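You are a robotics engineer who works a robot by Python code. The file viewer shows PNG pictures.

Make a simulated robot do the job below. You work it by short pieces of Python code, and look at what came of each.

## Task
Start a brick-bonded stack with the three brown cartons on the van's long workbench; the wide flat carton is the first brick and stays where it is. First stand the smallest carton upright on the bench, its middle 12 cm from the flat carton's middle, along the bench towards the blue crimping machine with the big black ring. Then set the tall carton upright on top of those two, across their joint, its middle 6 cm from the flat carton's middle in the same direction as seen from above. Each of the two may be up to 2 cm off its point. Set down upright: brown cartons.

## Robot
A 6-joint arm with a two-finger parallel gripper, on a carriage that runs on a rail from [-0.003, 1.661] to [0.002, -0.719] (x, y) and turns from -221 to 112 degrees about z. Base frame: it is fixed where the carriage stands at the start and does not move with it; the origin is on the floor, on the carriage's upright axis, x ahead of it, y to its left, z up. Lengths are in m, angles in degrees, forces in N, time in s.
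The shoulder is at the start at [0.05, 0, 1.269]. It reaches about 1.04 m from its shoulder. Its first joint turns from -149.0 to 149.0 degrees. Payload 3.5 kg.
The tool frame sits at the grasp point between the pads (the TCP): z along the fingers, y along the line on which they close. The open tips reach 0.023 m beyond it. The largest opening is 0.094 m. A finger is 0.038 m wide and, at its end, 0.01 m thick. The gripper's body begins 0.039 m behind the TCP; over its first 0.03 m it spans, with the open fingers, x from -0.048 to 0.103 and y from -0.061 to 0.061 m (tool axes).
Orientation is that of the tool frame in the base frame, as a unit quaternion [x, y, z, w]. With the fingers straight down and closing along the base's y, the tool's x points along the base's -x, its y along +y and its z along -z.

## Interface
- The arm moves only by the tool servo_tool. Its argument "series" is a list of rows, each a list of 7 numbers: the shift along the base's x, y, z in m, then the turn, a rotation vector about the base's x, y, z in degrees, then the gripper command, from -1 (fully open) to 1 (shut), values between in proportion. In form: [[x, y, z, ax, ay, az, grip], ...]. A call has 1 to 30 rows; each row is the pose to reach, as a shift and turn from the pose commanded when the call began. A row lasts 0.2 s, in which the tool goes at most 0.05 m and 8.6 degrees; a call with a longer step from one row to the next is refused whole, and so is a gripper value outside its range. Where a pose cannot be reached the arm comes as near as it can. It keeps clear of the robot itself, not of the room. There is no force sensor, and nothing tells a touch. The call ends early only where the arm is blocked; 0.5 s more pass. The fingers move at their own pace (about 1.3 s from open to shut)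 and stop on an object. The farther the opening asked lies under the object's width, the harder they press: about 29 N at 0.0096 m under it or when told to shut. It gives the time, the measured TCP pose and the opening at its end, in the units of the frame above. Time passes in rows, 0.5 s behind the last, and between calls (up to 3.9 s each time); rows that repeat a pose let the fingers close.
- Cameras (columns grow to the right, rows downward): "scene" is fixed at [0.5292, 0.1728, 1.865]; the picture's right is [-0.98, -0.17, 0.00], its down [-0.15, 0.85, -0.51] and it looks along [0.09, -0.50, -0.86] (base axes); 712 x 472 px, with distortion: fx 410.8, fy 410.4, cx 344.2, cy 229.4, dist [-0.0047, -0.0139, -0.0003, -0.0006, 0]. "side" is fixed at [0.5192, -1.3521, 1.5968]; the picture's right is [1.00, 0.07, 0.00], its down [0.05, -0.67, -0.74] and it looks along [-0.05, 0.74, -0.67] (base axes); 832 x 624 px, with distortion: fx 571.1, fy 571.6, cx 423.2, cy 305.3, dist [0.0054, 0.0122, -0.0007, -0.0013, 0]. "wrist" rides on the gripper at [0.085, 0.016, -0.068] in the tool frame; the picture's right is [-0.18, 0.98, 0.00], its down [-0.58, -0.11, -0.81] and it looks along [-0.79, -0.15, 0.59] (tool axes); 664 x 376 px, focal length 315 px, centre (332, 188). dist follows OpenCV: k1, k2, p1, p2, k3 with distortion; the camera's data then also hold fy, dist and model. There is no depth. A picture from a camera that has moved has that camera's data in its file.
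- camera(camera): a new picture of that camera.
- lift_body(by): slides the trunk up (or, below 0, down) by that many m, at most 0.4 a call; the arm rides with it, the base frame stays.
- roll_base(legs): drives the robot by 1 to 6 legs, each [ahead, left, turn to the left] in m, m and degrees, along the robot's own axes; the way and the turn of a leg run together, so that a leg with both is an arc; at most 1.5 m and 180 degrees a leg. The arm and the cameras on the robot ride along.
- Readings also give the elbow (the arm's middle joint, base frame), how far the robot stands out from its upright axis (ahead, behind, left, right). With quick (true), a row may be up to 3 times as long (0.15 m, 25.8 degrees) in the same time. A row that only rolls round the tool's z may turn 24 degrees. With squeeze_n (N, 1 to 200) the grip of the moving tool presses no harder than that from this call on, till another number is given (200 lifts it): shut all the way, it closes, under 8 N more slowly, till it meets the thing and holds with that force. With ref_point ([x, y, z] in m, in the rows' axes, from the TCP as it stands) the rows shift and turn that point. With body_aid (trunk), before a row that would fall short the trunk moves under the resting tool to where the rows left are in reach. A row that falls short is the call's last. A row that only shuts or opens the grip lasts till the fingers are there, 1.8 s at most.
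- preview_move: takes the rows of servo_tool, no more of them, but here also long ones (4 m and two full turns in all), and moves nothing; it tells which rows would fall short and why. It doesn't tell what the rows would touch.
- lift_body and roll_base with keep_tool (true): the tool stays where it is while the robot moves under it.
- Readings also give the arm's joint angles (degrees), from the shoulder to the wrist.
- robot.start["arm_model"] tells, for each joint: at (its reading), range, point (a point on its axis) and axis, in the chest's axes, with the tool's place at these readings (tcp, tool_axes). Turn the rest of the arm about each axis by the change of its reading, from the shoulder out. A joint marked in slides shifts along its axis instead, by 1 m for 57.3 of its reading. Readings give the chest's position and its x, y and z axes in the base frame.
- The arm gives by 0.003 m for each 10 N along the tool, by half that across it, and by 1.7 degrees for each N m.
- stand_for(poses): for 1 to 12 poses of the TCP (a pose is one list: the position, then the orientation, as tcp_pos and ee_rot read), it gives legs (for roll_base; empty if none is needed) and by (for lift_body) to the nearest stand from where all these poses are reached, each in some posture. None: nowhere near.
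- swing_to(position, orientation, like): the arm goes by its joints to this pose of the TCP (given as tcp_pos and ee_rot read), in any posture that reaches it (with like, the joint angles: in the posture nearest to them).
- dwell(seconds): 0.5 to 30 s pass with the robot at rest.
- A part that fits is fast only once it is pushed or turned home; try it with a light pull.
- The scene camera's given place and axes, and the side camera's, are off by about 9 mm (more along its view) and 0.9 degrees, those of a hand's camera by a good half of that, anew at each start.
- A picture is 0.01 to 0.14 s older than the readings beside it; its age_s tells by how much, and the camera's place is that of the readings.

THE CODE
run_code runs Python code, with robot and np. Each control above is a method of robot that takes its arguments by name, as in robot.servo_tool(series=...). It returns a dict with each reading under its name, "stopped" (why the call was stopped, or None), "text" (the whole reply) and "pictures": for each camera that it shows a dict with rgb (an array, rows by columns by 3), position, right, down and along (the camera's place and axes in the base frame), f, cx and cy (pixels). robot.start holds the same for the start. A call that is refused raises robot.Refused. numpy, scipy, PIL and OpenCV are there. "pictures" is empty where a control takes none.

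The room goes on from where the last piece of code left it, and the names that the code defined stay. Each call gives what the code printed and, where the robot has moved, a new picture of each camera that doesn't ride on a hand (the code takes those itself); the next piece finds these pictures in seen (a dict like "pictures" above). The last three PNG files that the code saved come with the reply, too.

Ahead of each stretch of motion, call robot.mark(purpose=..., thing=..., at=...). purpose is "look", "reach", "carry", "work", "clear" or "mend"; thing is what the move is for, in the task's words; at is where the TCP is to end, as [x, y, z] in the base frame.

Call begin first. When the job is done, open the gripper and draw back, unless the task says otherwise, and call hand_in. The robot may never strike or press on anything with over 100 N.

Request:
begin()

```text
The code runs in /workdir/runs/start0.
t: 0.0
tcp_pos: [0.1368, -0.4618, 1.0978]
ee_rot: [0.0, 1.0, 0.001, 0.0]
finger_gap: 0.0939
joint angles: [79.3, 0.0, 2.0, 2.0, 0.0, -90.0, -79.3]
elbow: [0.1196, -0.363, 1.2694]
trunk travel left (down, up): [-0.794, 0.176]
robot x, y, heading: [-0.0008, 0.0022, 0.1]
stands out: [0.218, 0.218, 1.871, 0.93]
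chest position: [0.0, -0.0003, 1.268]
chest axes: [[1.0, 0.0, 0.0], [0.0, 1.0, 0.0], [0.0, 0.0, 1.0]]
at 0 s; pictures: scene, side
```

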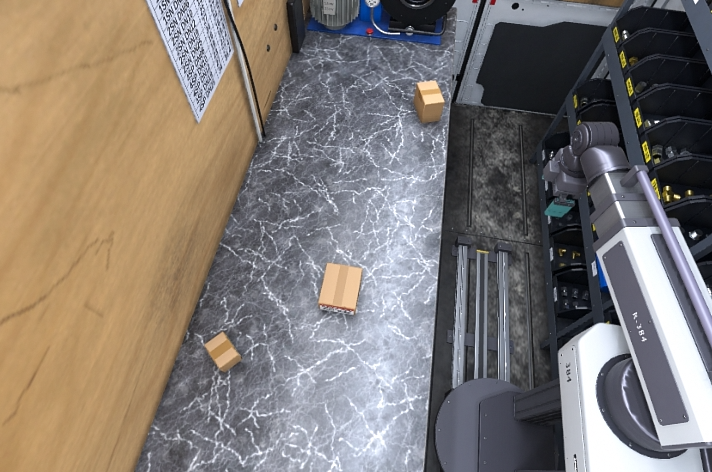

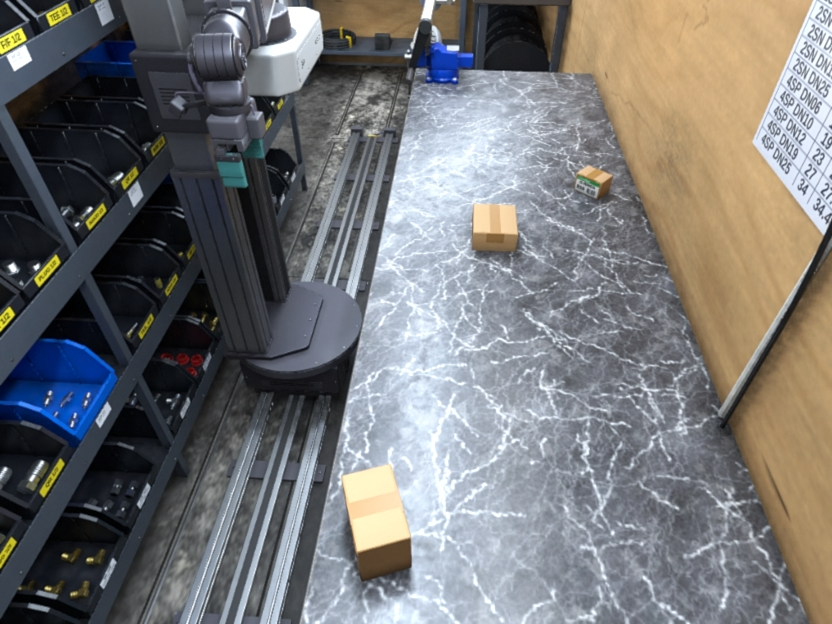

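```python
import numpy as np, cv2
from PIL import Image
s=robot.start
for k,v in s.items():
    if k!='pictures': print(k, v)
for k,p in s['pictures'].items():
    print(k,{a:b for a,b in p.items() if a!='rgb'}, p['rgb'].shape)
```

```text
stopped None
text t: 0.0
tcp_pos: [0.1368, -0.4618, 1.0978]
ee_rot: [0.0, 1.0, 0.001, 0.0]
finger_gap: 0.0939
joint angles: [79.3, 0.0, 2.0, 2.0, 0.0, -90.0, -79.3]
elbow: [0.1196, -0.363, 1.2694]
trunk travel left (down, up): [-0.794, 0.176]
robot x, y, heading: [-0.0008, 0.0022, 0.1]
stands out: [0.218, 0.218, 1.871, 0.93]
chest position: [0.0, -0.0003, 1.268]
chest axes: [[1.0, 0.0, 0.0], [0.0, 1.0, 0.0], [0.0, 0.0, 1.0]]
t 0.0
tcp_pos [0.1368, -0.4618, 1.0978]
ee_rot [0.0, 1.0, 0.001, 0.0]
finger_gap 0.0939
joint angles [79.3, 0.0, 2.0, 2.0, 0.0, -90.0, -79.3]
elbow [0.1196, -0.363, 1.2694]
trunk travel left (down, up) [-0.794, 0.176]
robot x, y, heading [-0.0008, 0.0022, 0.1]
stands out [0.218, 0.218, 1.871, 0.93]
chest position [0.0, -0.0003, 1.268]
chest axes [[1.0, 0.0, 0.0], [0.0, 1.0, 0.0], [0.0, 0.0, 1.0]]
arm_model {'at': [79.33, 0.0, 2.0, 2.0, -0.01, -89.99, -79.33], 'range': [[-147.0, 147.0], [0.0, 0.0], [0.0, 14.0], [0.0, 14.0], [-164.0, 164.0], [-115.0, 115.0], [-172.0, 172.0]], 'point': [[0.05, 0.0, -0.11], [0.05, 0.0, 0.0], [0.1083, -0.3094, 0.0], [0.1184, -0.3634, 0.0], [0.1184, -0.3634, 0.0], [0.137, -0.4616, 0.0], [0.1369, -0.4616, -0.065]], 'axis': [[0.0, 0.0, -1.0], [0.0, 0.0, 0.0], [0.1851, -0.9827, 0.0], [0.1851, -0.9827, 0.0], [0.1851, -0.9827, 0.0], [-0.9827, -0.1851, 0.0001], [-0.0001, -0.0003, -1.0]], 'slides': [False, False, True, True, False, False, False], 'tcp': [0.1369, -0.4617, -0.172], 'tool_axes': [[-1.0, 0.0001, 0.0001], [0.0001, 1.0, -0.0003], [-0.0001, -0.0003, -1.0]]}
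scene {'position': array([0.5292, 0.1728, 1.865 ]), 'right': array([-0.9848, -0.1737,  0.    ]), 'down': array([-0.1494,  0.8469, -0.5103]), 'along': array([ 0.0886, -0.5025, -0.86  ]), 'f': 410.8, 'cx': 344.2, 'cy': 229.4, 'fy': 410.4, 'dist': array([-0.0047, -0.0139, -0.0003, -0.0006,  0.    ]), 'model': 'radial', 'age_s': 0.047} (472, 712, 3)
wrist {'position': array([ 0.0515, -0.4454,  1.1646]), 'right': array([ 1.847e-01,  9.828e-01, -8.000e-04]), 'down': array([ 0.5808, -0.1086,  0.8068]), 'along': array([ 0.7928, -0.1494, -0.5908]), 'f': 315.0, 'cx': 332.0, 'cy': 188.0, 'age_s': 0.046} (376, 664, 3)
side {'position': array([ 0.5192, -1.3521,  1.5968]), 'right': array([0.9974, 0.0727, 0.    ]), 'down': array([ 0.049 , -0.6729, -0.7381]), 'along': array([-0.0536,  0.7361, -0.6747]), 'f': 571.1, 'cx': 423.2, 'cy': 305.3, 'fy': 571.6, 'dist': array([ 0.0054,  0.0122, -0.0007, -0.0013,  0.    ]), 'model': 'radial', 'age_s': 0.037} (624, 832, 3)
at 0 s; pictures: none, as the robot has not moved
```

```python
P=s['pictures']
def crop(img,x0,y0,x1,y1,k=8):
    c=img[y0:y1,x0:x1]
    return cv2.resize(c,None,fx=k,fy=k,interpolation=cv2.INTER_CUBIC)
def grid(img,x0,y0,x1,y1,k=8,step=10):
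    c=crop(img,x0,y0,x1,y1,k).copy()
    for x in range((x0//step+1)*step,x1,step):
        X=int((x-x0+0.5)*k); cv2.line(c,(X,0),(X,8),(255,0,0),1); cv2.putText(c,str(x),(X-12,20),cv2.FONT_HERSHEY_SIMPLEX,0.4,(255,255,0),1)
    for y in range((y0//step+1)*step,y1,step):
        Y=int((y-y0+0.5)*k); cv2.line(c,(0,Y),(8,Y),(255,0,0),1); cv2.putText(c,str(y),(10,Y+4),cv2.FONT_HERSHEY_SIMPLEX,0.4,(255,255,0),1)
    return c
a=[grid(P['scene']['rgb'],305,252,375,322),grid(P['scene']['rgb'],188,317,258,387),grid(P['scene']['rgb'],395,68,465,138)]
Image.fromarray(np.hstack(a)).save('a.png')
b=[grid(P['side']['rgb'],460,190,530,260),grid(P['side']['rgb'],558,148,628,218),grid(P['side']['rgb'],307,452,447,592,4)]
Image.fromarray(np.hstack(b)).save('b.png')
Image.fromarray(P['wrist']['rgb']).save('c.png')
```

```text
at 0 s; pictures: a.png, b.png, c.png
```

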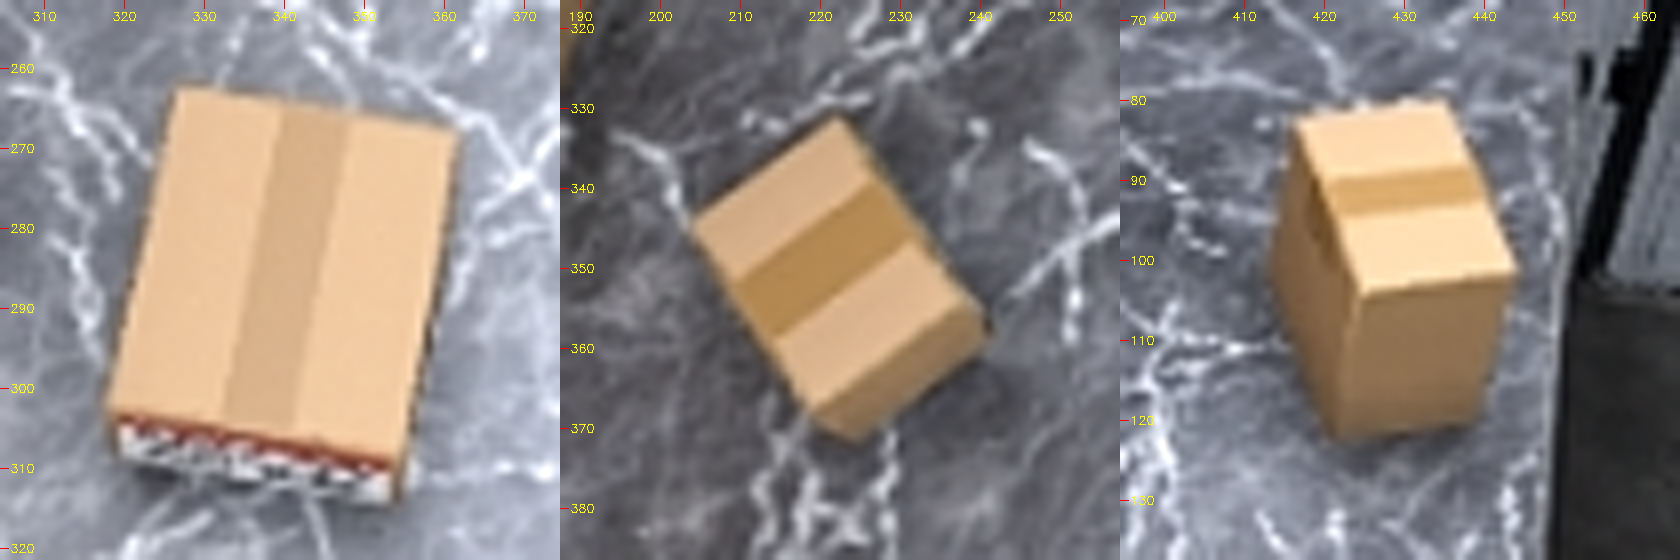

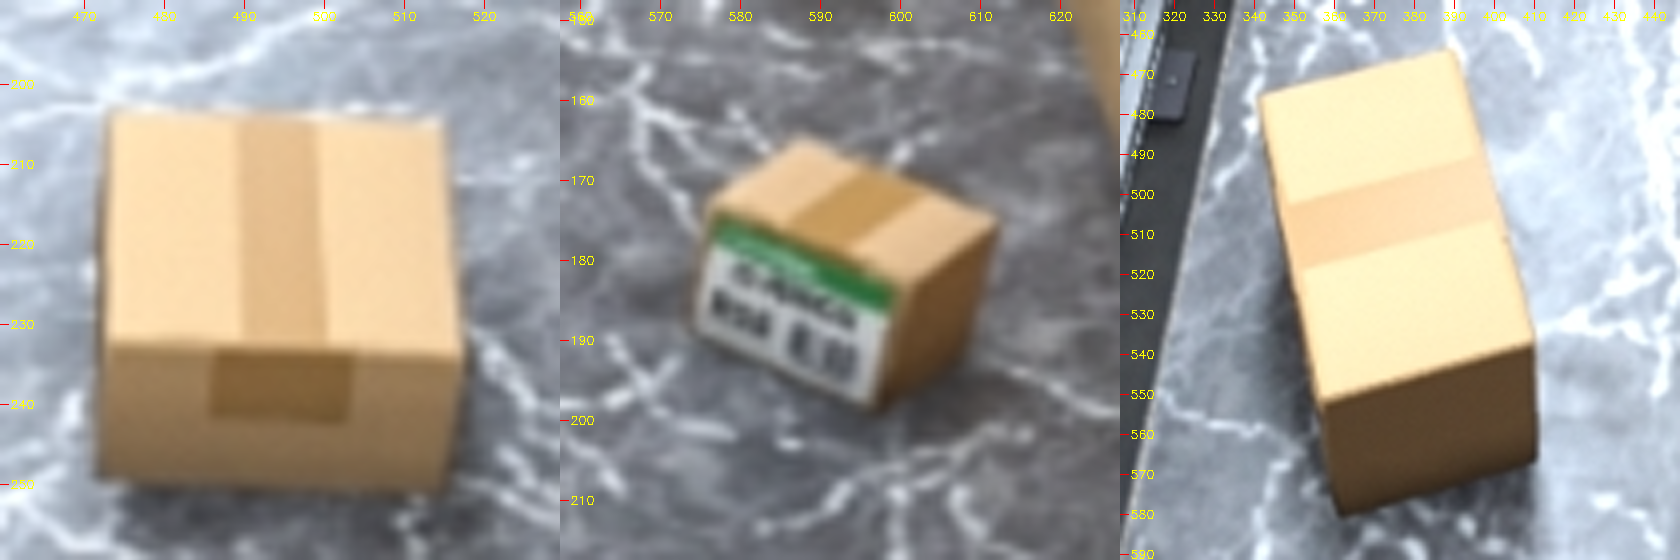

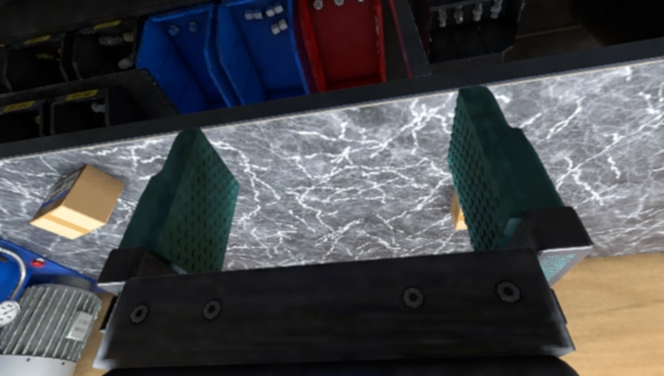

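```python
from scipy.optimize import least_squares
from scipy.spatial.transform import Rotation as Rot
def camR(c): 
    M=np.array([c['right'],c['down'],c['along']],float)
    U,_,Vt=np.linalg.svd(M); return U@Vt
def proj(c,X,d=None):
    X=np.atleast_2d(X).astype(float)
    R=camR(c); p=np.array(c['position'],float)
    if d is not None:
        p=p+d[:3]; R=R@Rot.from_rotvec(d[3:6]).as_matrix().T
    Y=(X-p)@R.T
    x=Y[:,0]/Y[:,2]; y=Y[:,1]/Y[:,2]
    if 'dist' in c:
        k1,k2,p1,p2,k3=c['dist']; r2=x*x+y*y
        rad=1+k1*r2+k2*r2**2+k3*r2**3
        x,y=x*rad+2*p1*x*y+p2*(r2+2*x*x), y*rad+p1*(r2+2*y*y)+2*p2*x*y
    return np.c_[c['f']*x+c['cx'], c.get('fy',c['f'])*y+c['cy']]
def ray(c,uv,d=None):
    K=np.array([[c['f'],0,c['cx']],[0,c.get('fy',c['f']),c['cy']],[0,0,1]])
    n=cv2.undistortPoints(np.array(uv,float).reshape(-1,1,2),K,np.array(c.get('dist',np.zeros(5)),float)).reshape(-1,2)
    R=camR(c); p=np.array(c['position'],float)
    if d is not None:
        p=p+d[:3]; R=R@Rot.from_rotvec(d[3:6]).as_matrix().T
    v=np.c_[n,np.ones(len(n))]@R
    return p,v
def onz(c,uv,z,d=None):
    p,v=ray(c,uv,d); t=(z-p[2])/v[:,2]; return p+v*t[:,None]
def tri(obs):
    f=lambda X: np.concatenate([(proj(c,X)[0]-np.array(uv)) for c,uv in obs])
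    r=least_squares(f,[0.5,-0.2,0.9]); return r.x, np.abs(r.fun).max()
def px(X,Y,x0,y0,k=8,off=0): return ((X-off)/k+x0-0.5, Y/k+y0-0.5)
sc,sd=P['scene'],P['side']
flat_sc={'+-t':px(177,88,305,252),'--t':px(459,130,305,252),'-+t':px(402,459,305,252),'++t':px(107,409,305,252),'++b':px(113,462,305,252),'-+b':px(398,505,305,252)}
flat_sd={'-+t':px(110,110,460,190),'++t':px(443,121,460,190),'+-t':px(464,355,460,190),'--t':px(105,341,460,190),'--b':px(98,478,460,190),'+-b':px(449,492,460,190)}
for k in flat_sc:
    if k in flat_sd: print(k,tri([(sc,flat_sc[k]),(sd,flat_sd[k])]))
sm_sc=[px(x,y,188,317,8,560) for x,y in [(838,117),(968,294),(811,410),(692,226),(990,341),(853,443)]]
sm_sd=[px(x,y,558,148,8,560) for x,y in [(709,207),(799,139),(999,222),(903,287),(690,328),(879,413),(975,338)]]
# scene: (838,117) = -x,-y most ... 
for a in range(4):
    print('small',a,[ (np.round(tri([(sc,sm_sc[a]),(sd,sm_sd[b])])[0],3),round(tri([(sc,sm_sc[a]),(sd,sm_sd[b])])[1],1)) for b in range(4)])
ta_sc=[px(x,y,395,68,8,1120) for x,y in [(1292,120),(1445,101),(1519,269),(1361,293),(1338,442),(1481,421),(1270,270)]]
ta_sd=[px(x,y,307,452,4,1120) for x,y in [(1260,96),(1452,49),(1535,339),(1323,402),(1342,517),(1538,459)]]
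for a,b in [(0,2),(1,3),(2,0),(3,1)]:
    print('tall',tri([(sc,ta_sc[a]),(sd,ta_sd[b])]))
```

```text
+-t (array([ 0.6554668 , -0.30168113,  0.86191371]), np.float64(2.0809585523925875))
--t (array([ 0.55759068, -0.3030242 ,  0.86219288]), np.float64(2.6617110349585005))
-+t (array([ 0.55865613, -0.18561631,  0.86257412]), np.float64(2.5010271615576585))
++t (array([ 0.65548969, -0.18510997,  0.86330813]), np.float64(2.0370834965042945))
small 0 [(array([ 0.837, -0.06 ,  0.888]), np.float64(13.1)), (array([ 0.846, -0.058,  0.908]), np.float64(7.0)), (array([ 0.883, -0.069,  0.882]), np.float64(4.1)), (array([ 0.873, -0.071,  0.863]), np.float64(2.2))]
small 1 [(array([ 0.818, -0.026,  0.863]), np.float64(1.9)), (array([ 0.827, -0.024,  0.884]), np.float64(4.4)), (array([ 0.865, -0.035,  0.857]), np.float64(15.8)), (array([ 0.855, -0.036,  0.837]), np.float64(9.4))]
small 2 [(array([0.844, 0.014, 0.844]), np.float64(8.6)), (array([0.852, 0.015, 0.866]), np.float64(2.1)), (array([0.891, 0.006, 0.837]), np.float64(9.6)), (array([0.881, 0.005, 0.816]), np.float64(3.0))]
small 3 [(array([ 0.861, -0.022,  0.87 ]), np.float64(19.2)), (array([ 0.869, -0.02 ,  0.891]), np.float64(13.0)), (array([ 0.907, -0.031,  0.864]), np.float64(1.5)), (array([ 0.898, -0.031,  0.844]), np.float64(8.0))]
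tall (array([ 0.47971679, -1.02022645,  0.89907343]), np.float64(1.818115471126589))
tall (array([ 0.41635747, -1.0446615 ,  0.89911698]), np.float64(1.4115421134334838))
tall (array([ 0.37889776, -0.9432029 ,  0.90065838]), np.float64(1.657568030532957))
tall (array([ 0.4419341 , -0.91913492,  0.89857966]), np.float64(1.9745224346905843))
at 0 s; pictures: none, as the robot has not moved
```

```python
def corner(b,zb,sx,sy,t):
    cx,cy,yaw,L,W,H=b
    c,s_=np.cos(yaw),np.sin(yaw)
    return np.array([cx+c*sx*L/2-s_*sy*W/2, cy+s_*sx*L/2+c*sy*W/2, zb+(H if t else 0)])
sg={'+':1,'-':-1}
obs=[]
for k,uv in flat_sc.items(): obs.append((0,0,sg[k[0]],sg[k[1]],k[2]=='t',uv))
for k,uv in flat_sd.items(): obs.append((1,0,sg[k[0]],sg[k[1]],k[2]=='t',uv))
# small: local x along long side: from (0.818,-0.026) to (0.873,-0.071): yaw -39deg
for uv,(a,b,t) in zip(sm_sc,[(1,-1,1),(-1,-1,1),(-1,1,1),(1,1,1),(-1,-1,0),(-1,1,0)]): obs.append((0,1,a,b,t,uv))
for uv,(a,b,t) in zip(sm_sd,[(-1,-1,1),(-1,1,1),(1,1,1),(1,-1,1),(-1,-1,0),(1,-1,0),(1,1,0)]): obs.append((1,1,a,b,t,uv))
# tall: local x short (yaw 21deg), y long
for uv,(a,b,t) in zip(ta_sc,[(1,-1,1),(-1,-1,1),(-1,1,1),(1,1,1),(1,1,0),(-1,1,0),(1,-1,0)]): obs.append((0,2,a,b,t,uv))
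for uv,(a,b,t) in zip(ta_sd,[(-1,1,1),(1,1,1),(1,-1,1),(-1,-1,1),(-1,-1,0),(1,-1,0)]): obs.append((1,2,a,b,t,uv))
cams=[sc,sd]
x0=np.r_[0.607,-0.244,0,0.098,0.117,0.06, 0.862,-0.028,np.radians(-39),0.071,0.053,0.06, 0.429,-0.982,np.radians(21),0.067,0.108,0.095, 0.803, np.zeros(12)]
def res(x):
    r=[]
    for ci,bi,a,b,t,uv in obs:
        r+=list((proj(cams[ci],corner(x[bi*6:bi*6+6],x[18],a,b,t),x[19+ci*6:25+ci*6])[0]-uv)/0.5)
    for ci in range(2):
        d=x[19+ci*6:25+ci*6]; r+=list(d[:3]/0.0055)+list(d[3:]/np.radians(0.55))
    return np.array(r)
r=least_squares(res,x0); x=r.x
np.set_printoptions(precision=4,suppress=True,linewidth=150)
for i in range(3): print(x[i*6:i*6+2],np.degrees(x[i*6+2]),x[i*6+3:i*6+6])
print(x[18],x[19:25],x[25:31]); print(np.round(r.fun*0.5,1))
print(np.sqrt(np.diag(np.linalg.inv(r.jac.T@r.jac))))
Image.fromarray(np.hstack([grid(sc['rgb'],525,140,615,230,8),grid(sd['rgb'],195,110,285,200,8)])).save('a.png')
Image.fromarray(grid(P['wrist']['rgb'],10,145,150,255,8)).save('b.png')
print(proj(sc,s['tcp_pos'],x[19:25]),proj(sd,s['tcp_pos'],x[25:31]))
```

```text
[ 0.6155 -0.2452] -0.3424221084324076 [0.0981 0.1182 0.0467]
[ 0.8752 -0.0293] -40.67823483876706 [0.0725 0.0535 0.0444]
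[ 0.4329 -0.982 ] 19.83672905783386 [0.0677 0.1088 0.0863]
0.80759407805992 [-0.0031 -0.0004  0.0024  0.0036 -0.0061 -0.0035] [ 0.0031  0.0004 -0.0024 -0.0037  0.0031 -0.011 ]
[-0.  -0.3  0.2  0.1  0.2  0.1 -0.3  0.   0.  -0.4  0.4  0.3  0.  -0.  -0.   0.   0.   0.   0.5  0.1  0.2 -0.1 -0.3 -0.2  0.3  0.1 -0.6  0.5  0.1
  0.4 -0.2  0.   0.7 -1.1 -0.4  0.1  0.1 -0.4  0.3  0.6 -0.   0.1  0.7 -0.1 -0.6 -0.3  0.1 -0.5 -0.8  0.8  0.4 -0.2  0.  -0.1  0.   0.3  0.3 -0.2
 -0.7 -0.  -0.2  0.1 -0.2  0.3 -0.1  0.3 -0.  -0.3 -0.2  0.4 -0.2 -0.1  0.3 -0.1  0.2 -0.2 -0.3 -0.   0.2  0.2 -0.3 -0.2  0.3  0.  -0.2 -0.2  0.2
 -0.6]
[0.0059 0.0048 0.0075 0.0009 0.0012 0.0011 0.0069 0.006  0.0107 0.0009 0.0009 0.001  0.0053 0.0047 0.007  0.0007 0.0011 0.0015 0.0087 0.0051 0.0055
 0.0048 0.0037 0.0057 0.0049 0.0051 0.0055 0.0048 0.0038 0.0042 0.005 ]
[[559.6507 189.5718]] [[236.6832 162.3172]]
at 0 s; pictures: a.png, b.png
```

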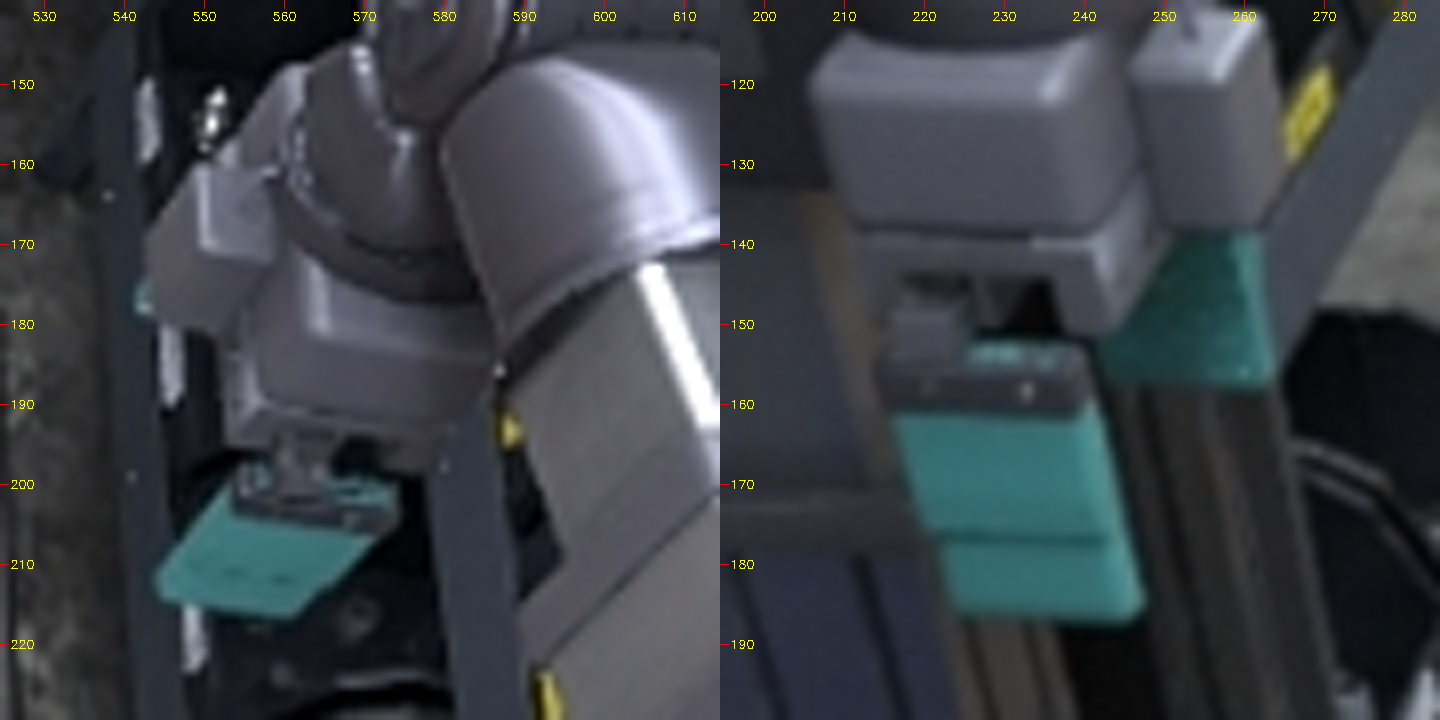

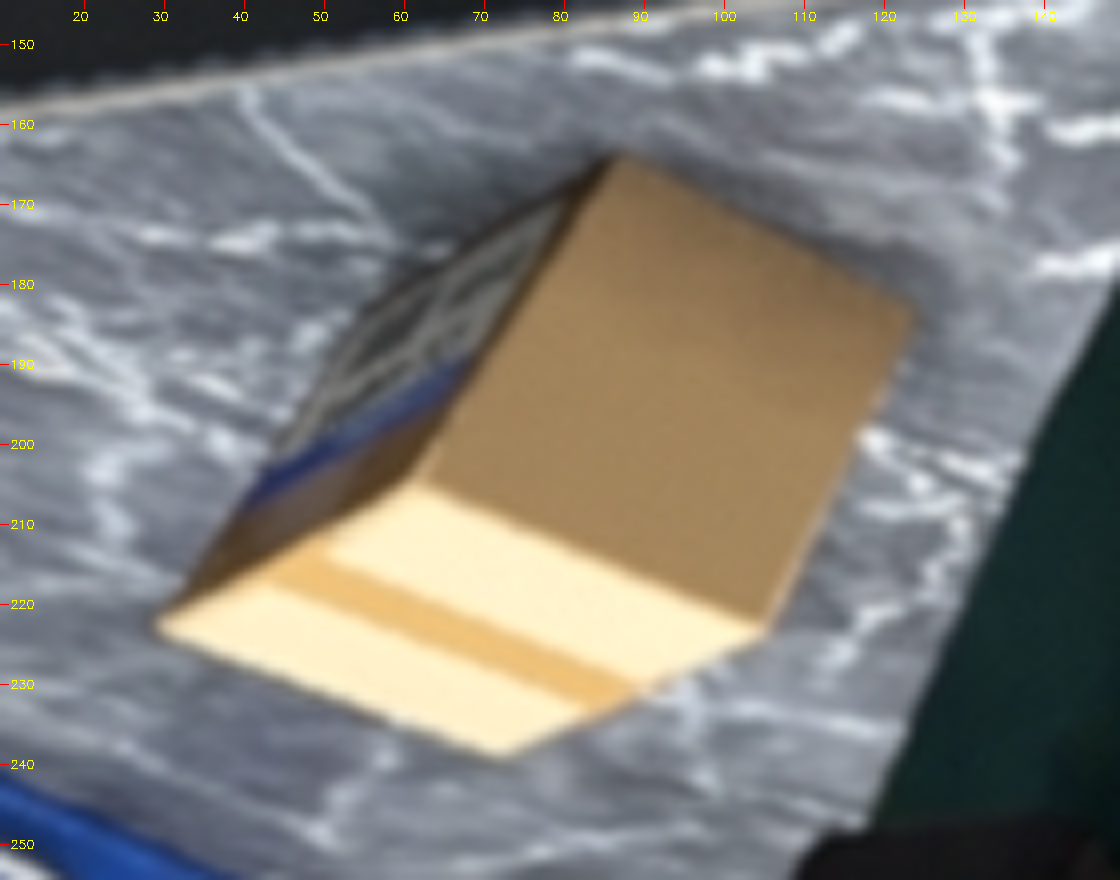

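```python
wr=P['wrist']
ta_wr=[px(x_,y_,10,145,8) for x_,y_ in [(412,482),(770,631),(503,759),(153,627),(618,151),(919,316),(365,305)]]
obs2=list(obs)
for uv,(a,b,t) in zip(ta_wr,[(-1,1,1),(1,1,1),(1,-1,1),(-1,-1,1),(-1,1,0),(1,1,0),(-1,-1,0)]): obs2.append((2,2,a,b,t,uv))
T=np.array(s['tcp_pos'])
fix=[(1,T+[-0.019,-0.057,-0.023],(223.9,186.6)),(1,T+[0.019,-0.057,-0.023],(247,186.6)),(1,T+[0.019,0.047,-0.023],(263.5,157.6)),
     (0,T+[0.019,0.057,-0.023],(544.5,214.25)),(0,T+[-0.019,0.057,-0.023],(561.1,216.75))]
cams=[sc,sd,wr]
for ci,X,uv in fix: print(proj(cams[ci],X,x[19+ci*6:25+ci*6])[0],uv)
def res(x):
    r=[]
    for ci,bi,a,b,t,uv in obs2:
        r+=list((proj(cams[ci],corner(x[bi*6:bi*6+6],x[18],a,b,t),x[19+ci*6:25+ci*6])[0]-uv)/0.5)
    for ci,X,uv in fix: r+=list((proj(cams[ci],X,x[19+ci*6:25+ci*6])[0]-uv)/1.0)
    for ci in range(3):
        k=0.6 if ci==2 else 1
        d=x[19+ci*6:25+ci*6]; r+=list(d[:3]/0.0055/k)+list(d[3:]/np.radians(0.55)/k)
    return np.array(r)
r=least_squares(res,np.r_[x,np.zeros(6)]); x2=r.x
for i in range(3): print(x2[i*6:i*6+2],np.degrees(x2[i*6+2]),x2[i*6+3:i*6+6])
print(x2[18],x2[19:25],x2[25:31],x2[31:]); print(np.round(r.fun*0.5,1))
print(np.sqrt(np.diag(np.linalg.inv(r.jac.T@r.jac))))
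def rect(c,d,z,xr=(0.25,1.1),yr=(-1.45,0.4),res_=0.002):
    xs=np.arange(xr[0],xr[1],res_); ys=np.arange(yr[0],yr[1],res_)
    Yg,Xg=np.meshgrid(ys,xs)
    G=np.c_[Xg.ravel(),Yg.ravel(),np.full(Xg.size,z)]
    uv=proj(c,G,d).astype(np.float32).reshape(*Xg.shape,2)
    return cv2.remap(c['rgb'],uv[...,0],uv[...,1],cv2.INTER_CUBIC)
R_=[rect(cams[i],x2[19+i*6:25+i*6],x2[18]) for i in range(3)]
Image.fromarray(np.vstack(R_)).save('a.png')
```

```text
[218.819  190.5296] (223.9, 186.6)
[240.6593 191.2407] (247, 186.6)
[257.2971 161.369 ] (263.5, 157.6)
[548.9793 214.33  ] (544.5, 214.25)
[566.0425 216.6641] (561.1, 216.75)
[ 0.6054 -0.2429] 0.14113899471677008 [0.0987 0.1188 0.0469]
[ 0.865  -0.0235] -40.23744494210152 [0.0729 0.0539 0.0446]
[ 0.4269 -0.9842] 20.16328924007474 [0.0685 0.1095 0.0867]
0.8002338506674712 [-0.0085 -0.0002  0.0048  0.0079  0.0018  0.0033] [-0.0015 -0.0024 -0.0045 -0.0051  0.0006 -0.0039] [-0.0025 -0.0031 -0.0025  0.0039  0.0056 -0.0028]
[-0.  -0.3  0.1  0.2  0.2  0.2 -0.2  0.1  0.  -0.5  0.3  0.2 -0.  -0.1 -0.  -0.   0.1  0.1  0.5  0.1  0.2 -0.1 -0.3 -0.2  0.2  0.1 -0.5  0.5  0.1
  0.4 -0.3  0.   0.7 -1.1 -0.4  0.   0.1 -0.4  0.3  0.6 -0.   0.1  0.7 -0.1 -0.6 -0.3  0.1 -0.5 -0.9  0.8  0.4 -0.2  0.2 -0.1  0.1  0.5  0.3 -0.1
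 -1.  -0.  -0.3  0.2 -0.4  0.1 -0.2  0.2  0.2 -0.4  0.   0.5 -0.3 -0.  -0.  -0.1  0.2 -0.3  0.1  0.1 -0.7  0.2 -0.2 -0.4  0.4  0.2 -0.2 -0.2  0.3
 -0.3  0.2  0.4  0.4 -0.  -0.3  0.4 -0.2  0.1  0.2 -0.1  0.4 -0.1 -0.8 -0.   0.4  0.4  0.1  0.2 -0.1 -0.2 -0.4 -0.3  0.  -0.2 -0.4 -0.5 -0.4  0.3
  0.5 -0.2]
[0.0022 0.0026 0.0063 0.0008 0.0011 0.001  0.0033 0.0037 0.0099 0.0008 0.0008 0.001  0.0023 0.0027 0.0048 0.0005 0.0007 0.0008 0.0023 0.0043 0.0035
 0.0039 0.0027 0.0042 0.0035 0.0039 0.0041 0.0036 0.0027 0.0032 0.0036 0.0026 0.0026 0.0027 0.0035 0.0038 0.0041]
at 0 s; pictures: a.png
```

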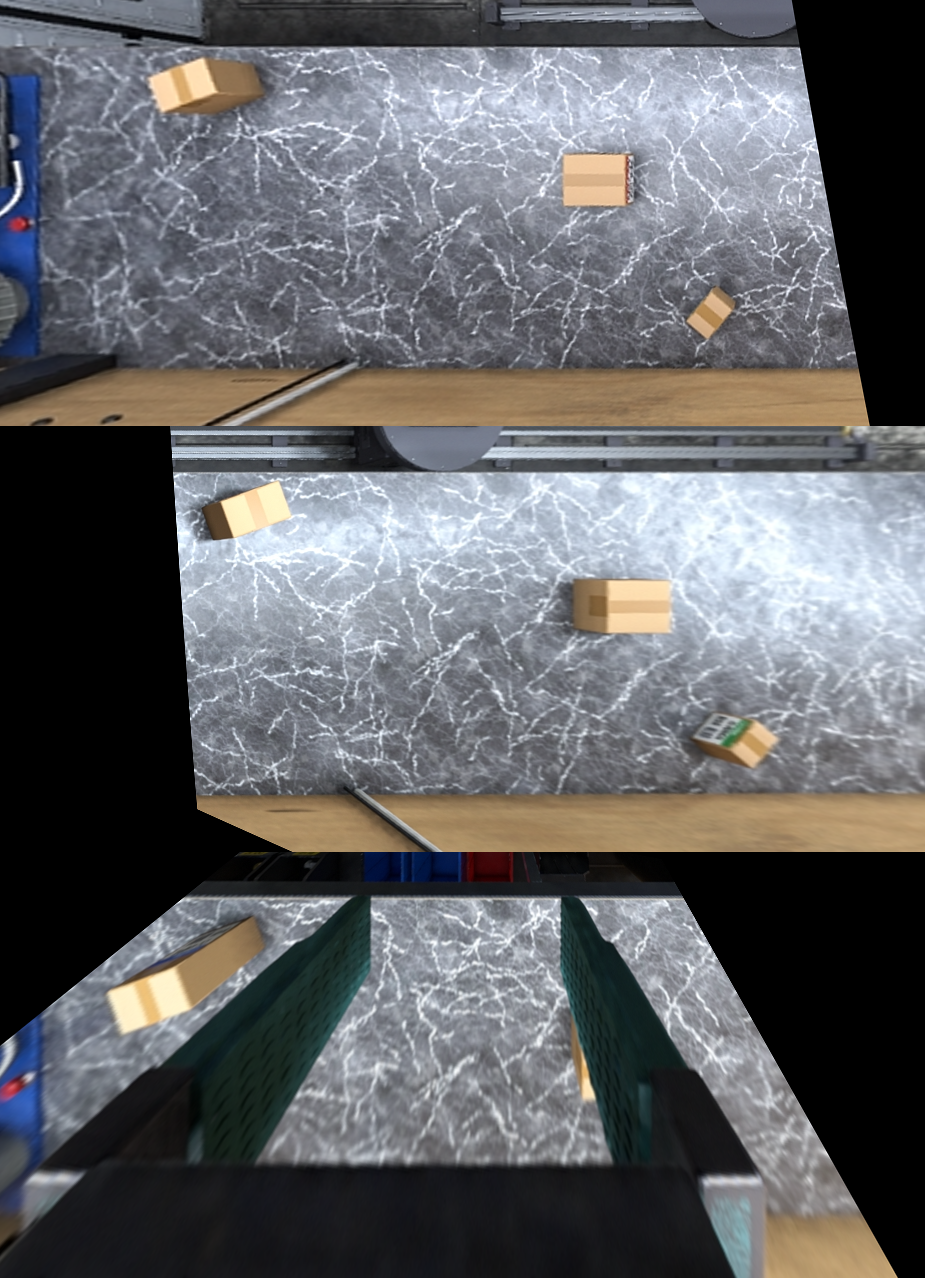

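```python
def gray(im): 
    g=cv2.cvtColor(im,cv2.COLOR_RGB2GRAY).astype(np.float32); return cv2.GaussianBlur(g,(0,0),1.0)-cv2.GaussianBlur(g,(0,0),6)
def match(cA,dA,cB,dB,z,xr=(0.25,1.1),yr=(-1.45,0.4),res_=0.002,h=18,sr=8,thr=0.75,step=24):
    A=gray(rect(cA,dA,z,xr,yr,res_)); B=gray(rect(cB,dB,z,xr,yr,res_)); out=[]
    for i in range(h+sr,A.shape[0]-h-sr,step):
        for j in range(h+sr,A.shape[1]-h-sr,step):
            X=xr[0]+i*res_; Y=yr[0]+j*res_
            if X-h*res_<0.35 or X+h*res_>0.975 or Y-h*res_<-1.36: continue
            t=A[i-h:i+h+1,j-h:j+h+1]
            if t.std()<3: continue
            m=cv2.matchTemplate(B[i-h-sr:i+h+sr+1,j-h-sr:j+h+sr+1],t,cv2.TM_CCOEFF_NORMED)
            a,b=np.unravel_index(m.argmax(),m.shape)
            if m.max()<thr or a in(0,2*sr) or b in (0,2*sr): continue
            da=0.5*(m[a-1,b]-m[a+1,b])/(m[a-1,b]-2*m[a,b]+m[a+1,b]); db=0.5*(m[a,b-1]-m[a,b+1])/(m[a,b-1]-2*m[a,b]+m[a,b+1])
            X2=X+(a+da-sr)*res_; Y2=Y+(b+db-sr)*res_
            out.append(np.r_[proj(cA,[X,Y,z],dA)[0],proj(cB,[X2,Y2,z],dB)[0]])
    return np.array(out)
D=lambda x,i: x[19+i*6:25+i*6]
M={(i,j):match(cams[i],D(x2,i),cams[j],D(x2,j),x2[18]) for i,j in [(0,1),(0,2),(1,2)]}
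print({k:len(v) for k,v in M.items()})
def res3(x):
    r=[res(x)]
    for (i,j),m in M.items():
        if len(m): r.append(((proj(cams[j],onz(cams[i],m[:,:2],x[18],D(x,i)),D(x,j))-m[:,2:])/0.6).ravel())
    return np.concatenate(r)
r=least_squares(res3,x2,loss='soft_l1'); x3=r.x
for i in range(3): print(x3[i*6:i*6+2],np.degrees(x3[i*6+2]),x3[i*6+3:i*6+6])
print(x3[18],x3[19:25],x3[25:31],x3[31:]); n=len(res(x3)); print(np.round(r.fun[:n]*0.5,1), r.fun[n:].std()*0.6)
print(np.sqrt(np.diag(np.linalg.inv(r.jac.T@r.jac))))
def quat(th): return (Rot.from_euler('z',th,degrees=True)*Rot.from_quat([0,1,0,0])).as_quat()
poses=[[0.865,-0.0235,0.83,*quat(-40)],[0.605,-0.363,0.83,*quat(-90)],[0.427,-0.984,0.86,*quat(-70)],[0.605,-0.305,0.91,*quat(-90)],[0.605,-0.305,0.98,*quat(-90)]]
print(robot.stand_for(poses=[list(map(float,p)) for p in poses])['text'])
print(robot.preview_move(series=[[0.4,0.2,-0.05,0,0,-20,-1],[0.728,0.438,-0.15,0,0,-40,-1],[0.728,0.438,-0.268,0,0,-40,-1]])['text'])
Image.fromarray(crop(sc['rgb'],280,0,480,70,5)).save('a.png')
Image.fromarray(crop(sd['rgb'],380,0,600,100,5)).save('b.png')
```

```text
{(0, 1): 245, (0, 2): 109, (1, 2): 99}
[ 0.6054 -0.241 ] 0.27956730460476076 [0.0986 0.1178 0.0492]
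[ 0.8649 -0.0211] -40.028844686810565 [0.0726 0.0533 0.0481]
[ 0.4279 -0.9828] 20.335388766606112 [0.0682 0.1083 0.0887]
0.7999069344725269 [-0.0089 -0.0003  0.0094  0.01    0.0024  0.0045] [-0.0041 -0.0011 -0.0086 -0.0013 -0.0037 -0.0036] [-0.0064  0.0007 -0.0002  0.004   0.0019 -0.0003]
[-0.2 -0.  -0.1  0.4  0.1  0.  -0.2  0.   0.  -0.3  0.2  0.4 -0.2 -0.  -0.1  0.2  0.1 -0.1  0.5 -0.1  0.   0.5 -0.5  0.5 -0.   0.2 -0.8  0.5  0.1
  0.3 -0.3  0.1  0.7 -0.9 -0.1  0.1  0.3 -0.4  0.3  0.7 -0.1  0.2  0.8 -0.2 -0.8  0.9 -0.2  0.7 -1.3  2.1  0.3 -0.1 -0.  -0.  -0.2  0.4  0.1 -0.1
 -1.2  0.3 -0.6  0.5 -0.6  0.5 -0.4  0.4  0.2 -0.2  0.1  0.1 -0.3 -0.3 -0.2  0.6  0.1  0.5  0.1  0.3 -1.1  0.1  0.1 -0.8  1.   0.  -0.  -0.7  0.1
 -1.1  1.  -0.5  0.1 -0.2 -0.5  0.2 -0.4 -0.  -0.2  0.1 -0.   0.1 -0.8 -0.   0.9  0.5  0.1  0.2 -0.4 -0.1 -0.8 -0.1 -0.2 -0.2 -1.   0.1 -0.   0.4
  0.2 -0. ] 0.1139371381002007
[0.0026 0.0023 0.0069 0.0009 0.0012 0.0007 0.004  0.0035 0.0128 0.0011 0.0012 0.0009 0.0026 0.0029 0.0054 0.0006 0.0008 0.0006 0.0017 0.0033 0.0034
 0.0039 0.0006 0.0008 0.0037 0.0039 0.0045 0.0027 0.0004 0.0007 0.0037 0.0012 0.0014 0.0013 0.0004 0.0008 0.0037]
legs: None
by: None
would fall short: row 1, 2, 3 (row 1: the arm can't take that pose from this posture; short by 0.425 m and 19.0 degrees; no clear posture reaches the last pose from here; with body_aid the robot looks for a place from which the rows are in reach)
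at 0 s; pictures: scene, side, a.png, b.png
```

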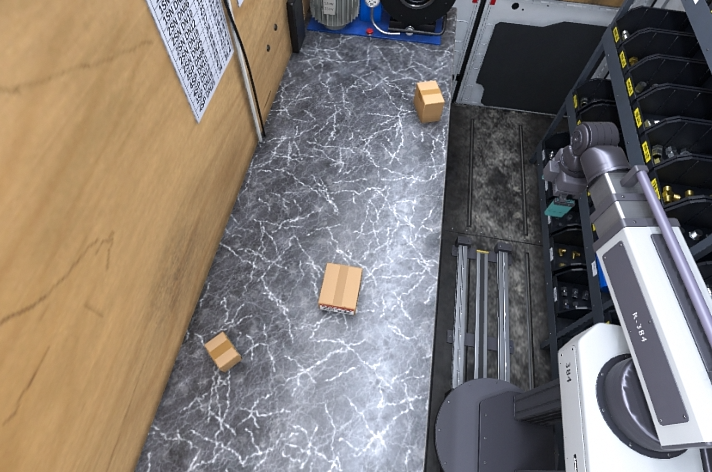

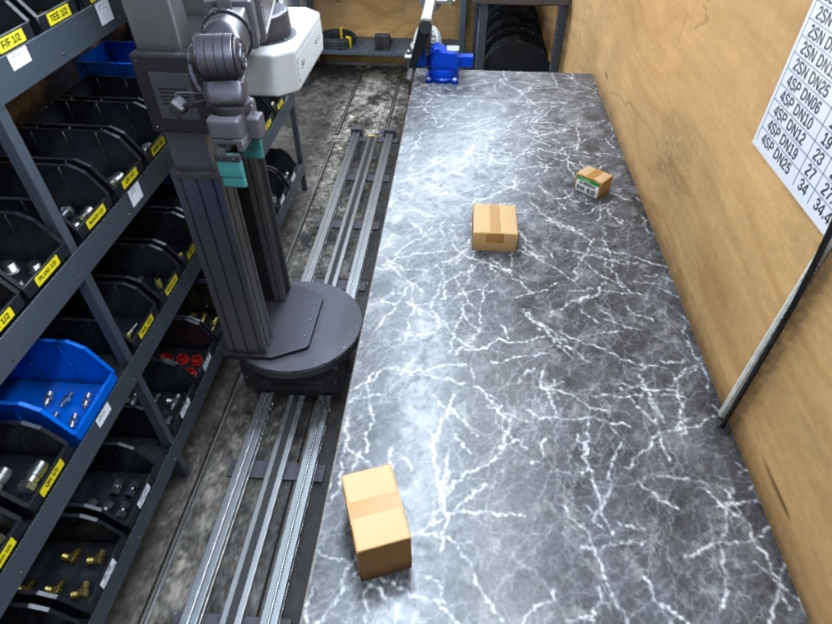

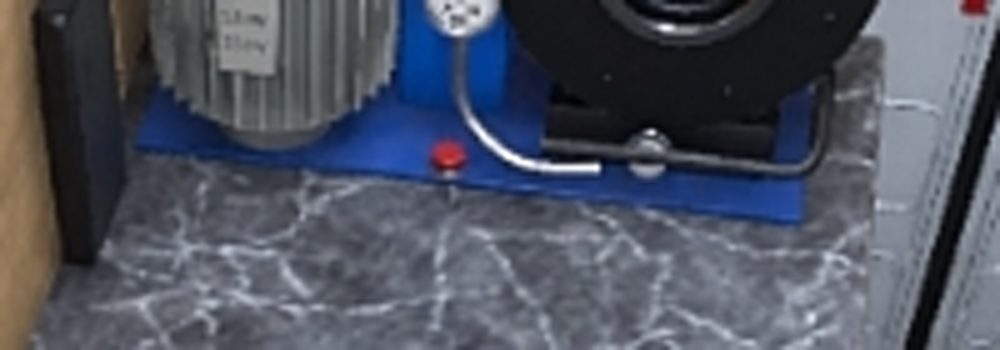

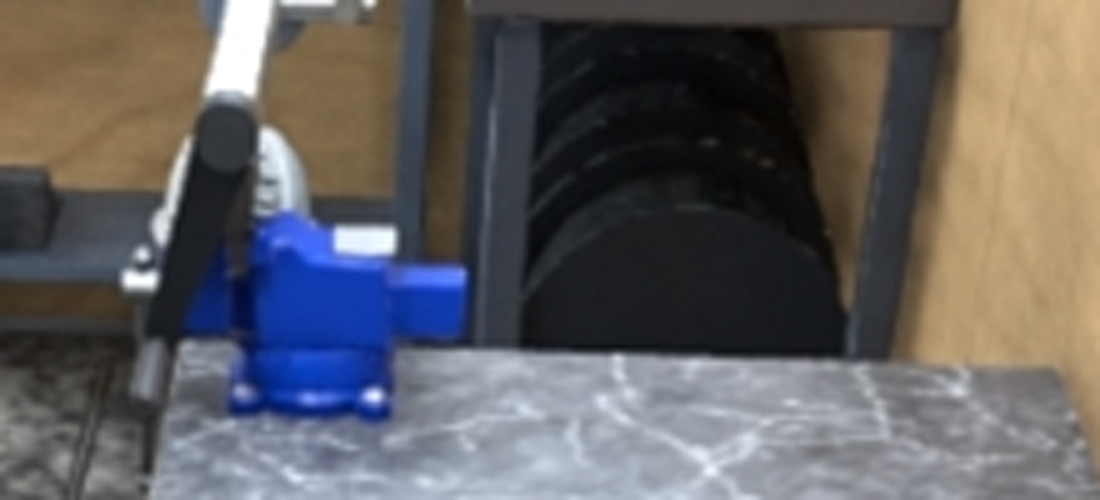

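```python
for ser in [[[0.4,0.2,0,0,0,-20,-1],[0.728,0.438,0,0,0,-40,-1]],
            [[0,0,-0.005,0,0,0,-1]],[[0,0,-0.01,0,0,0,-1]],[[0,0,-0.02,0,0,0,-1]],[[0,0,-0.04,0,0,0,-1]],[[0,0,-0.06,0,0,0,-1]],[[0,0,-0.1,0,0,0,-1]],[[0,0,0.04,0,0,0,-1]],[[0,0,0.1,0,0,0,-1]],
            [[0,0,-0.01*i,0,0,0,-1] for i in range(1,20)]]:
    print(ser[-1],robot.preview_move(series=ser)['text'])
for p in poses: print(p[:3],robot.stand_for(poses=[list(map(float,p))])['text'])
print(robot.stand_for(poses=[[*p[:2],0.9,*map(float,p[3:])] for p in poses])['text'])
```

```text
[0.728, 0.438, 0, 0, 0, -40, -1] would fall short: row 2 (row 2: the arm can't take that pose from this posture; short by 0.101 m and 5.0 degrees; another posture of the arm reaches the last pose; with body_aid the robot looks for a place from which the rows are in reach)
[0, 0, -0.005, 0, 0, 0, -1] would fall short: row 1 (row 1: the arm can't take that pose from this posture; short by 0.005 m and 0.0 degrees; no clear posture reaches the last pose from here; with body_aid the robot looks for a place from which the rows are in reach)
[0, 0, -0.01, 0, 0, 0, -1] would fall short: row 1 (row 1: the arm can't take that pose from this posture; short by 0.01 m and 0.0 degrees; no clear posture reaches the last pose from here; with body_aid the robot looks for a place from which the rows are in reach)
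[0, 0, -0.02, 0, 0, 0, -1] would fall short: row 1 (row 1: the arm can't take that pose from this posture; short by 0.02 m and 0.0 degrees; no clear posture reaches the last pose from here; with body_aid the robot looks for a place from which the rows are in reach)
[0, 0, -0.04, 0, 0, 0, -1] would fall short: row 1 (row 1: the arm can't take that pose from this posture; short by 0.039 m and 0.0 degrees; no clear posture reaches the last pose from here; with body_aid the robot looks for a place from which the rows are in reach)
[0, 0, -0.06, 0, 0, 0, -1] would fall short: row 1 (row 1: the arm can't take that pose from this posture; short by 0.06 m and 0.0 degrees; no clear posture reaches the last pose from here; with body_aid the robot looks for a place from which the rows are in reach)
[0, 0, -0.1, 0, 0, 0, -1] would fall short: row 1 (row 1: the arm can't take that pose from this posture; short by 0.099 m and 0.0 degrees; the last pose is in reach with the trunk moved by -0.1 m; with body_aid the robot looks for a place from which the rows are in reach)
[0, 0, 0.04, 0, 0, 0, -1] would fall short: row 1 (row 1: the arm can't take that pose from this posture; short by 0.041 m and 0.0 degrees; no clear posture reaches the last pose from here; with body_aid the robot looks for a place from which the rows are in reach)
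[0, 0, 0.1, 0, 0, 0, -1] would fall short: row 1 (row 1: the arm can't take that pose from this posture; short by 0.101 m and 0.0 degrees; the last pose is in reach with the trunk moved by 0.1 m; with body_aid the robot looks for a place from which the rows are in reach)
[0, 0, -0.19, 0, 0, 0, -1] would fall short: row 1, 2, 3, 4, 5, 6, 7, 8, 9, 10, 11, 12, 13, 14, 15, 16, 17, 18, 19 (row 1: the arm can't take that pose from this posture; short by 0.01 m and 0.0 degrees; no clear posture reaches the last pose from here; with body_aid the robot looks for a place from which the rows are in reach)
[0.865, -0.0235, 0.83] legs: None
by: None
[0.605, -0.363, 0.83] legs: None
by: None
[0.427, -0.984, 0.86] legs: None
by: None
[0.605, -0.305, 0.91] legs: None
by: None
[0.605, -0.305, 0.98] legs: None
by: None
legs: None
by: None
at 0 s; pictures: scene, side
```

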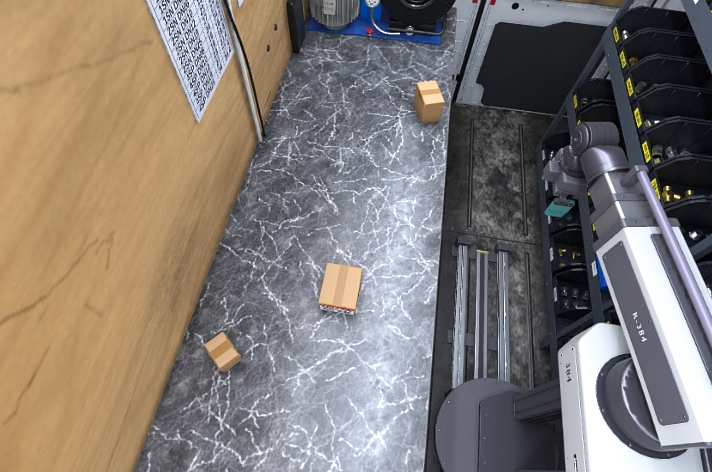

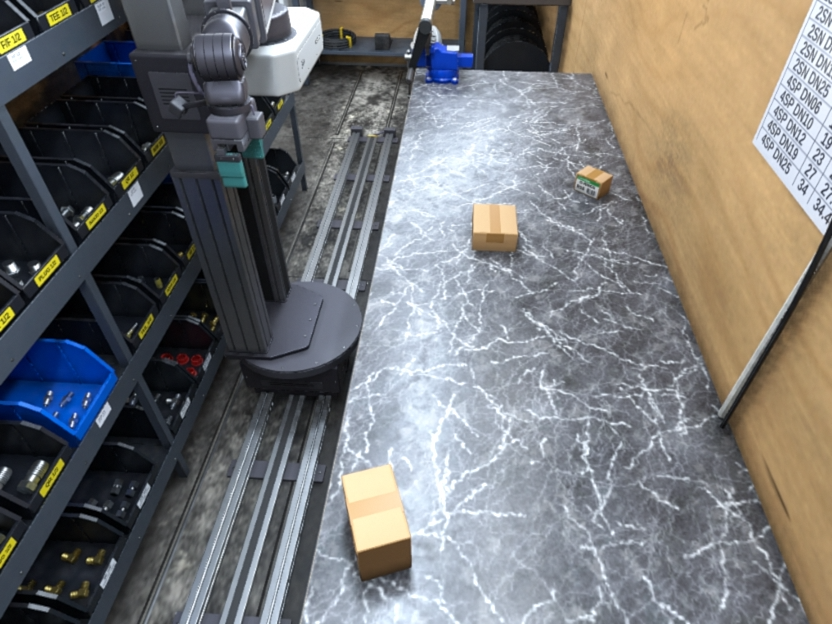

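```python
def prof(dist,ang,vmax=0.045,wmax=7.5,nmin=2):
    n=nmin
    while True:
        k=min(4,n//2)
        w=np.ones(n)
        for i in range(k):
            w[i]=min(w[i],np.sin(np.pi/2*(i+0.5)/k)); w[n-1-i]=min(w[n-1-i],np.sin(np.pi/2*(i+0.5)/k))
        w/=w.sum()
        if w.max()*dist<=vmax and w.max()*abs(ang)<=wmax: return np.cumsum(w)
        n+=1
def rows(dx,dy,dth,g0,g1=None,**k):
    u=prof(np.hypot(dx,dy),dth,**k); g1=g0 if g1 is None else g1
    return [[float(dx*t),float(dy*t),0.0,0.0,0.0,float(dth*t),float(g0+(g1-g0)*t)] for t in u]
def yaw_of(q):
    Rm=Rot.from_quat(q).as_matrix(); return np.degrees(np.arctan2(Rm[1,1],Rm[0,1]))-90
ser=rows(0.865-0.1368,-0.0215+0.4618,-40,-1)
print(len(ser),robot.preview_move(series=ser)['text'])
print(onz(sc,[(690,440),(660,447)],1.33,D(x3,0)), onz(sc,[(560,350),(600,325)],1.15,D(x3,0)))
```

```text
22 would fall short: row 16 (row 16: the arm can't take that pose from this posture; short by 0.011 m and 1.0 degrees; another posture of the arm reaches the last pose; with body_aid the robot looks for a place from which the rows are in reach)
[[0.1155 0.0757 1.33  ]
 [0.1537 0.0893 1.33  ]] [[ 0.1797 -0.0679  1.15  ]
 [ 0.1044 -0.1265  1.15  ]]
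at 0 s; pictures: scene, side
```

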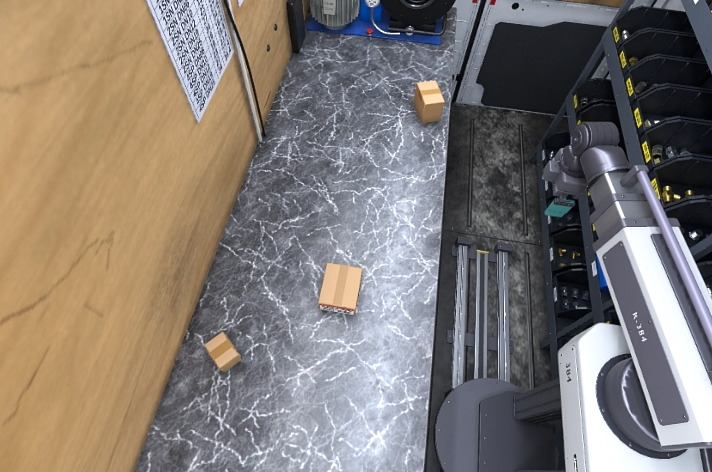

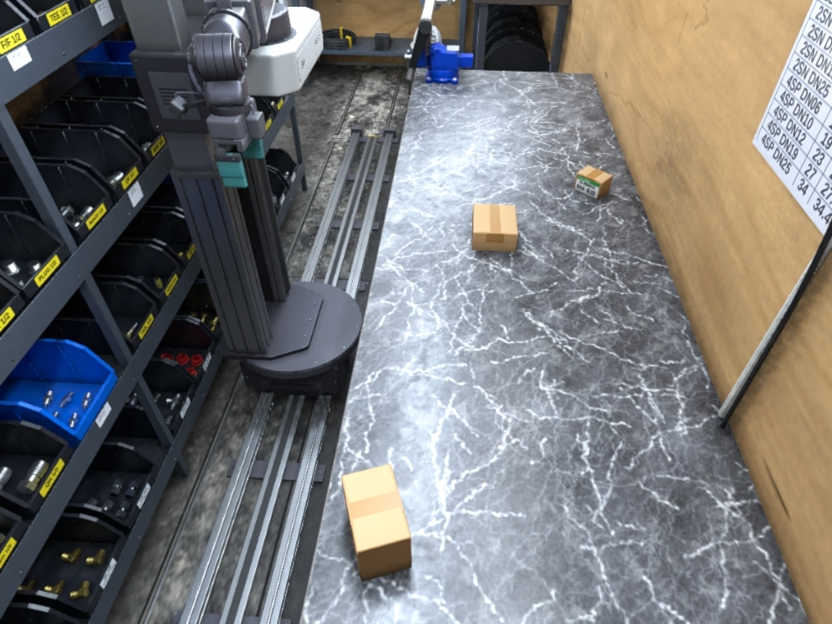

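```python
for v in [0.048,0.043,0.04,0.037,0.035,0.033]:
    ser=rows(0.865-0.1368,-0.0215+0.4618,-40,-1,vmax=v)
    print(v,len(ser),robot.preview_move(series=ser)['text'] if len(ser)<=30 else '')
```

```text
0.048 21 would fall short: row 16 (row 16: the arm can't take that pose from this posture; short by 0.024 m and 1.0 degrees; another posture of the arm reaches the last pose; with body_aid the robot looks for a place from which the rows are in reach)
0.043 23 would fall short: row 16 (row 16: the arm can't take that pose from this posture; short by 0.011 m and 0.0 degrees; another posture of the arm reaches the last pose; with body_aid the robot looks for a place from which the rows are in reach)
0.04 25 every row is in reach
0.037 26 every row is in reach
0.035 28 every row is in reach
0.033 29 every row is in reach
at 0 s; pictures: scene, side
```

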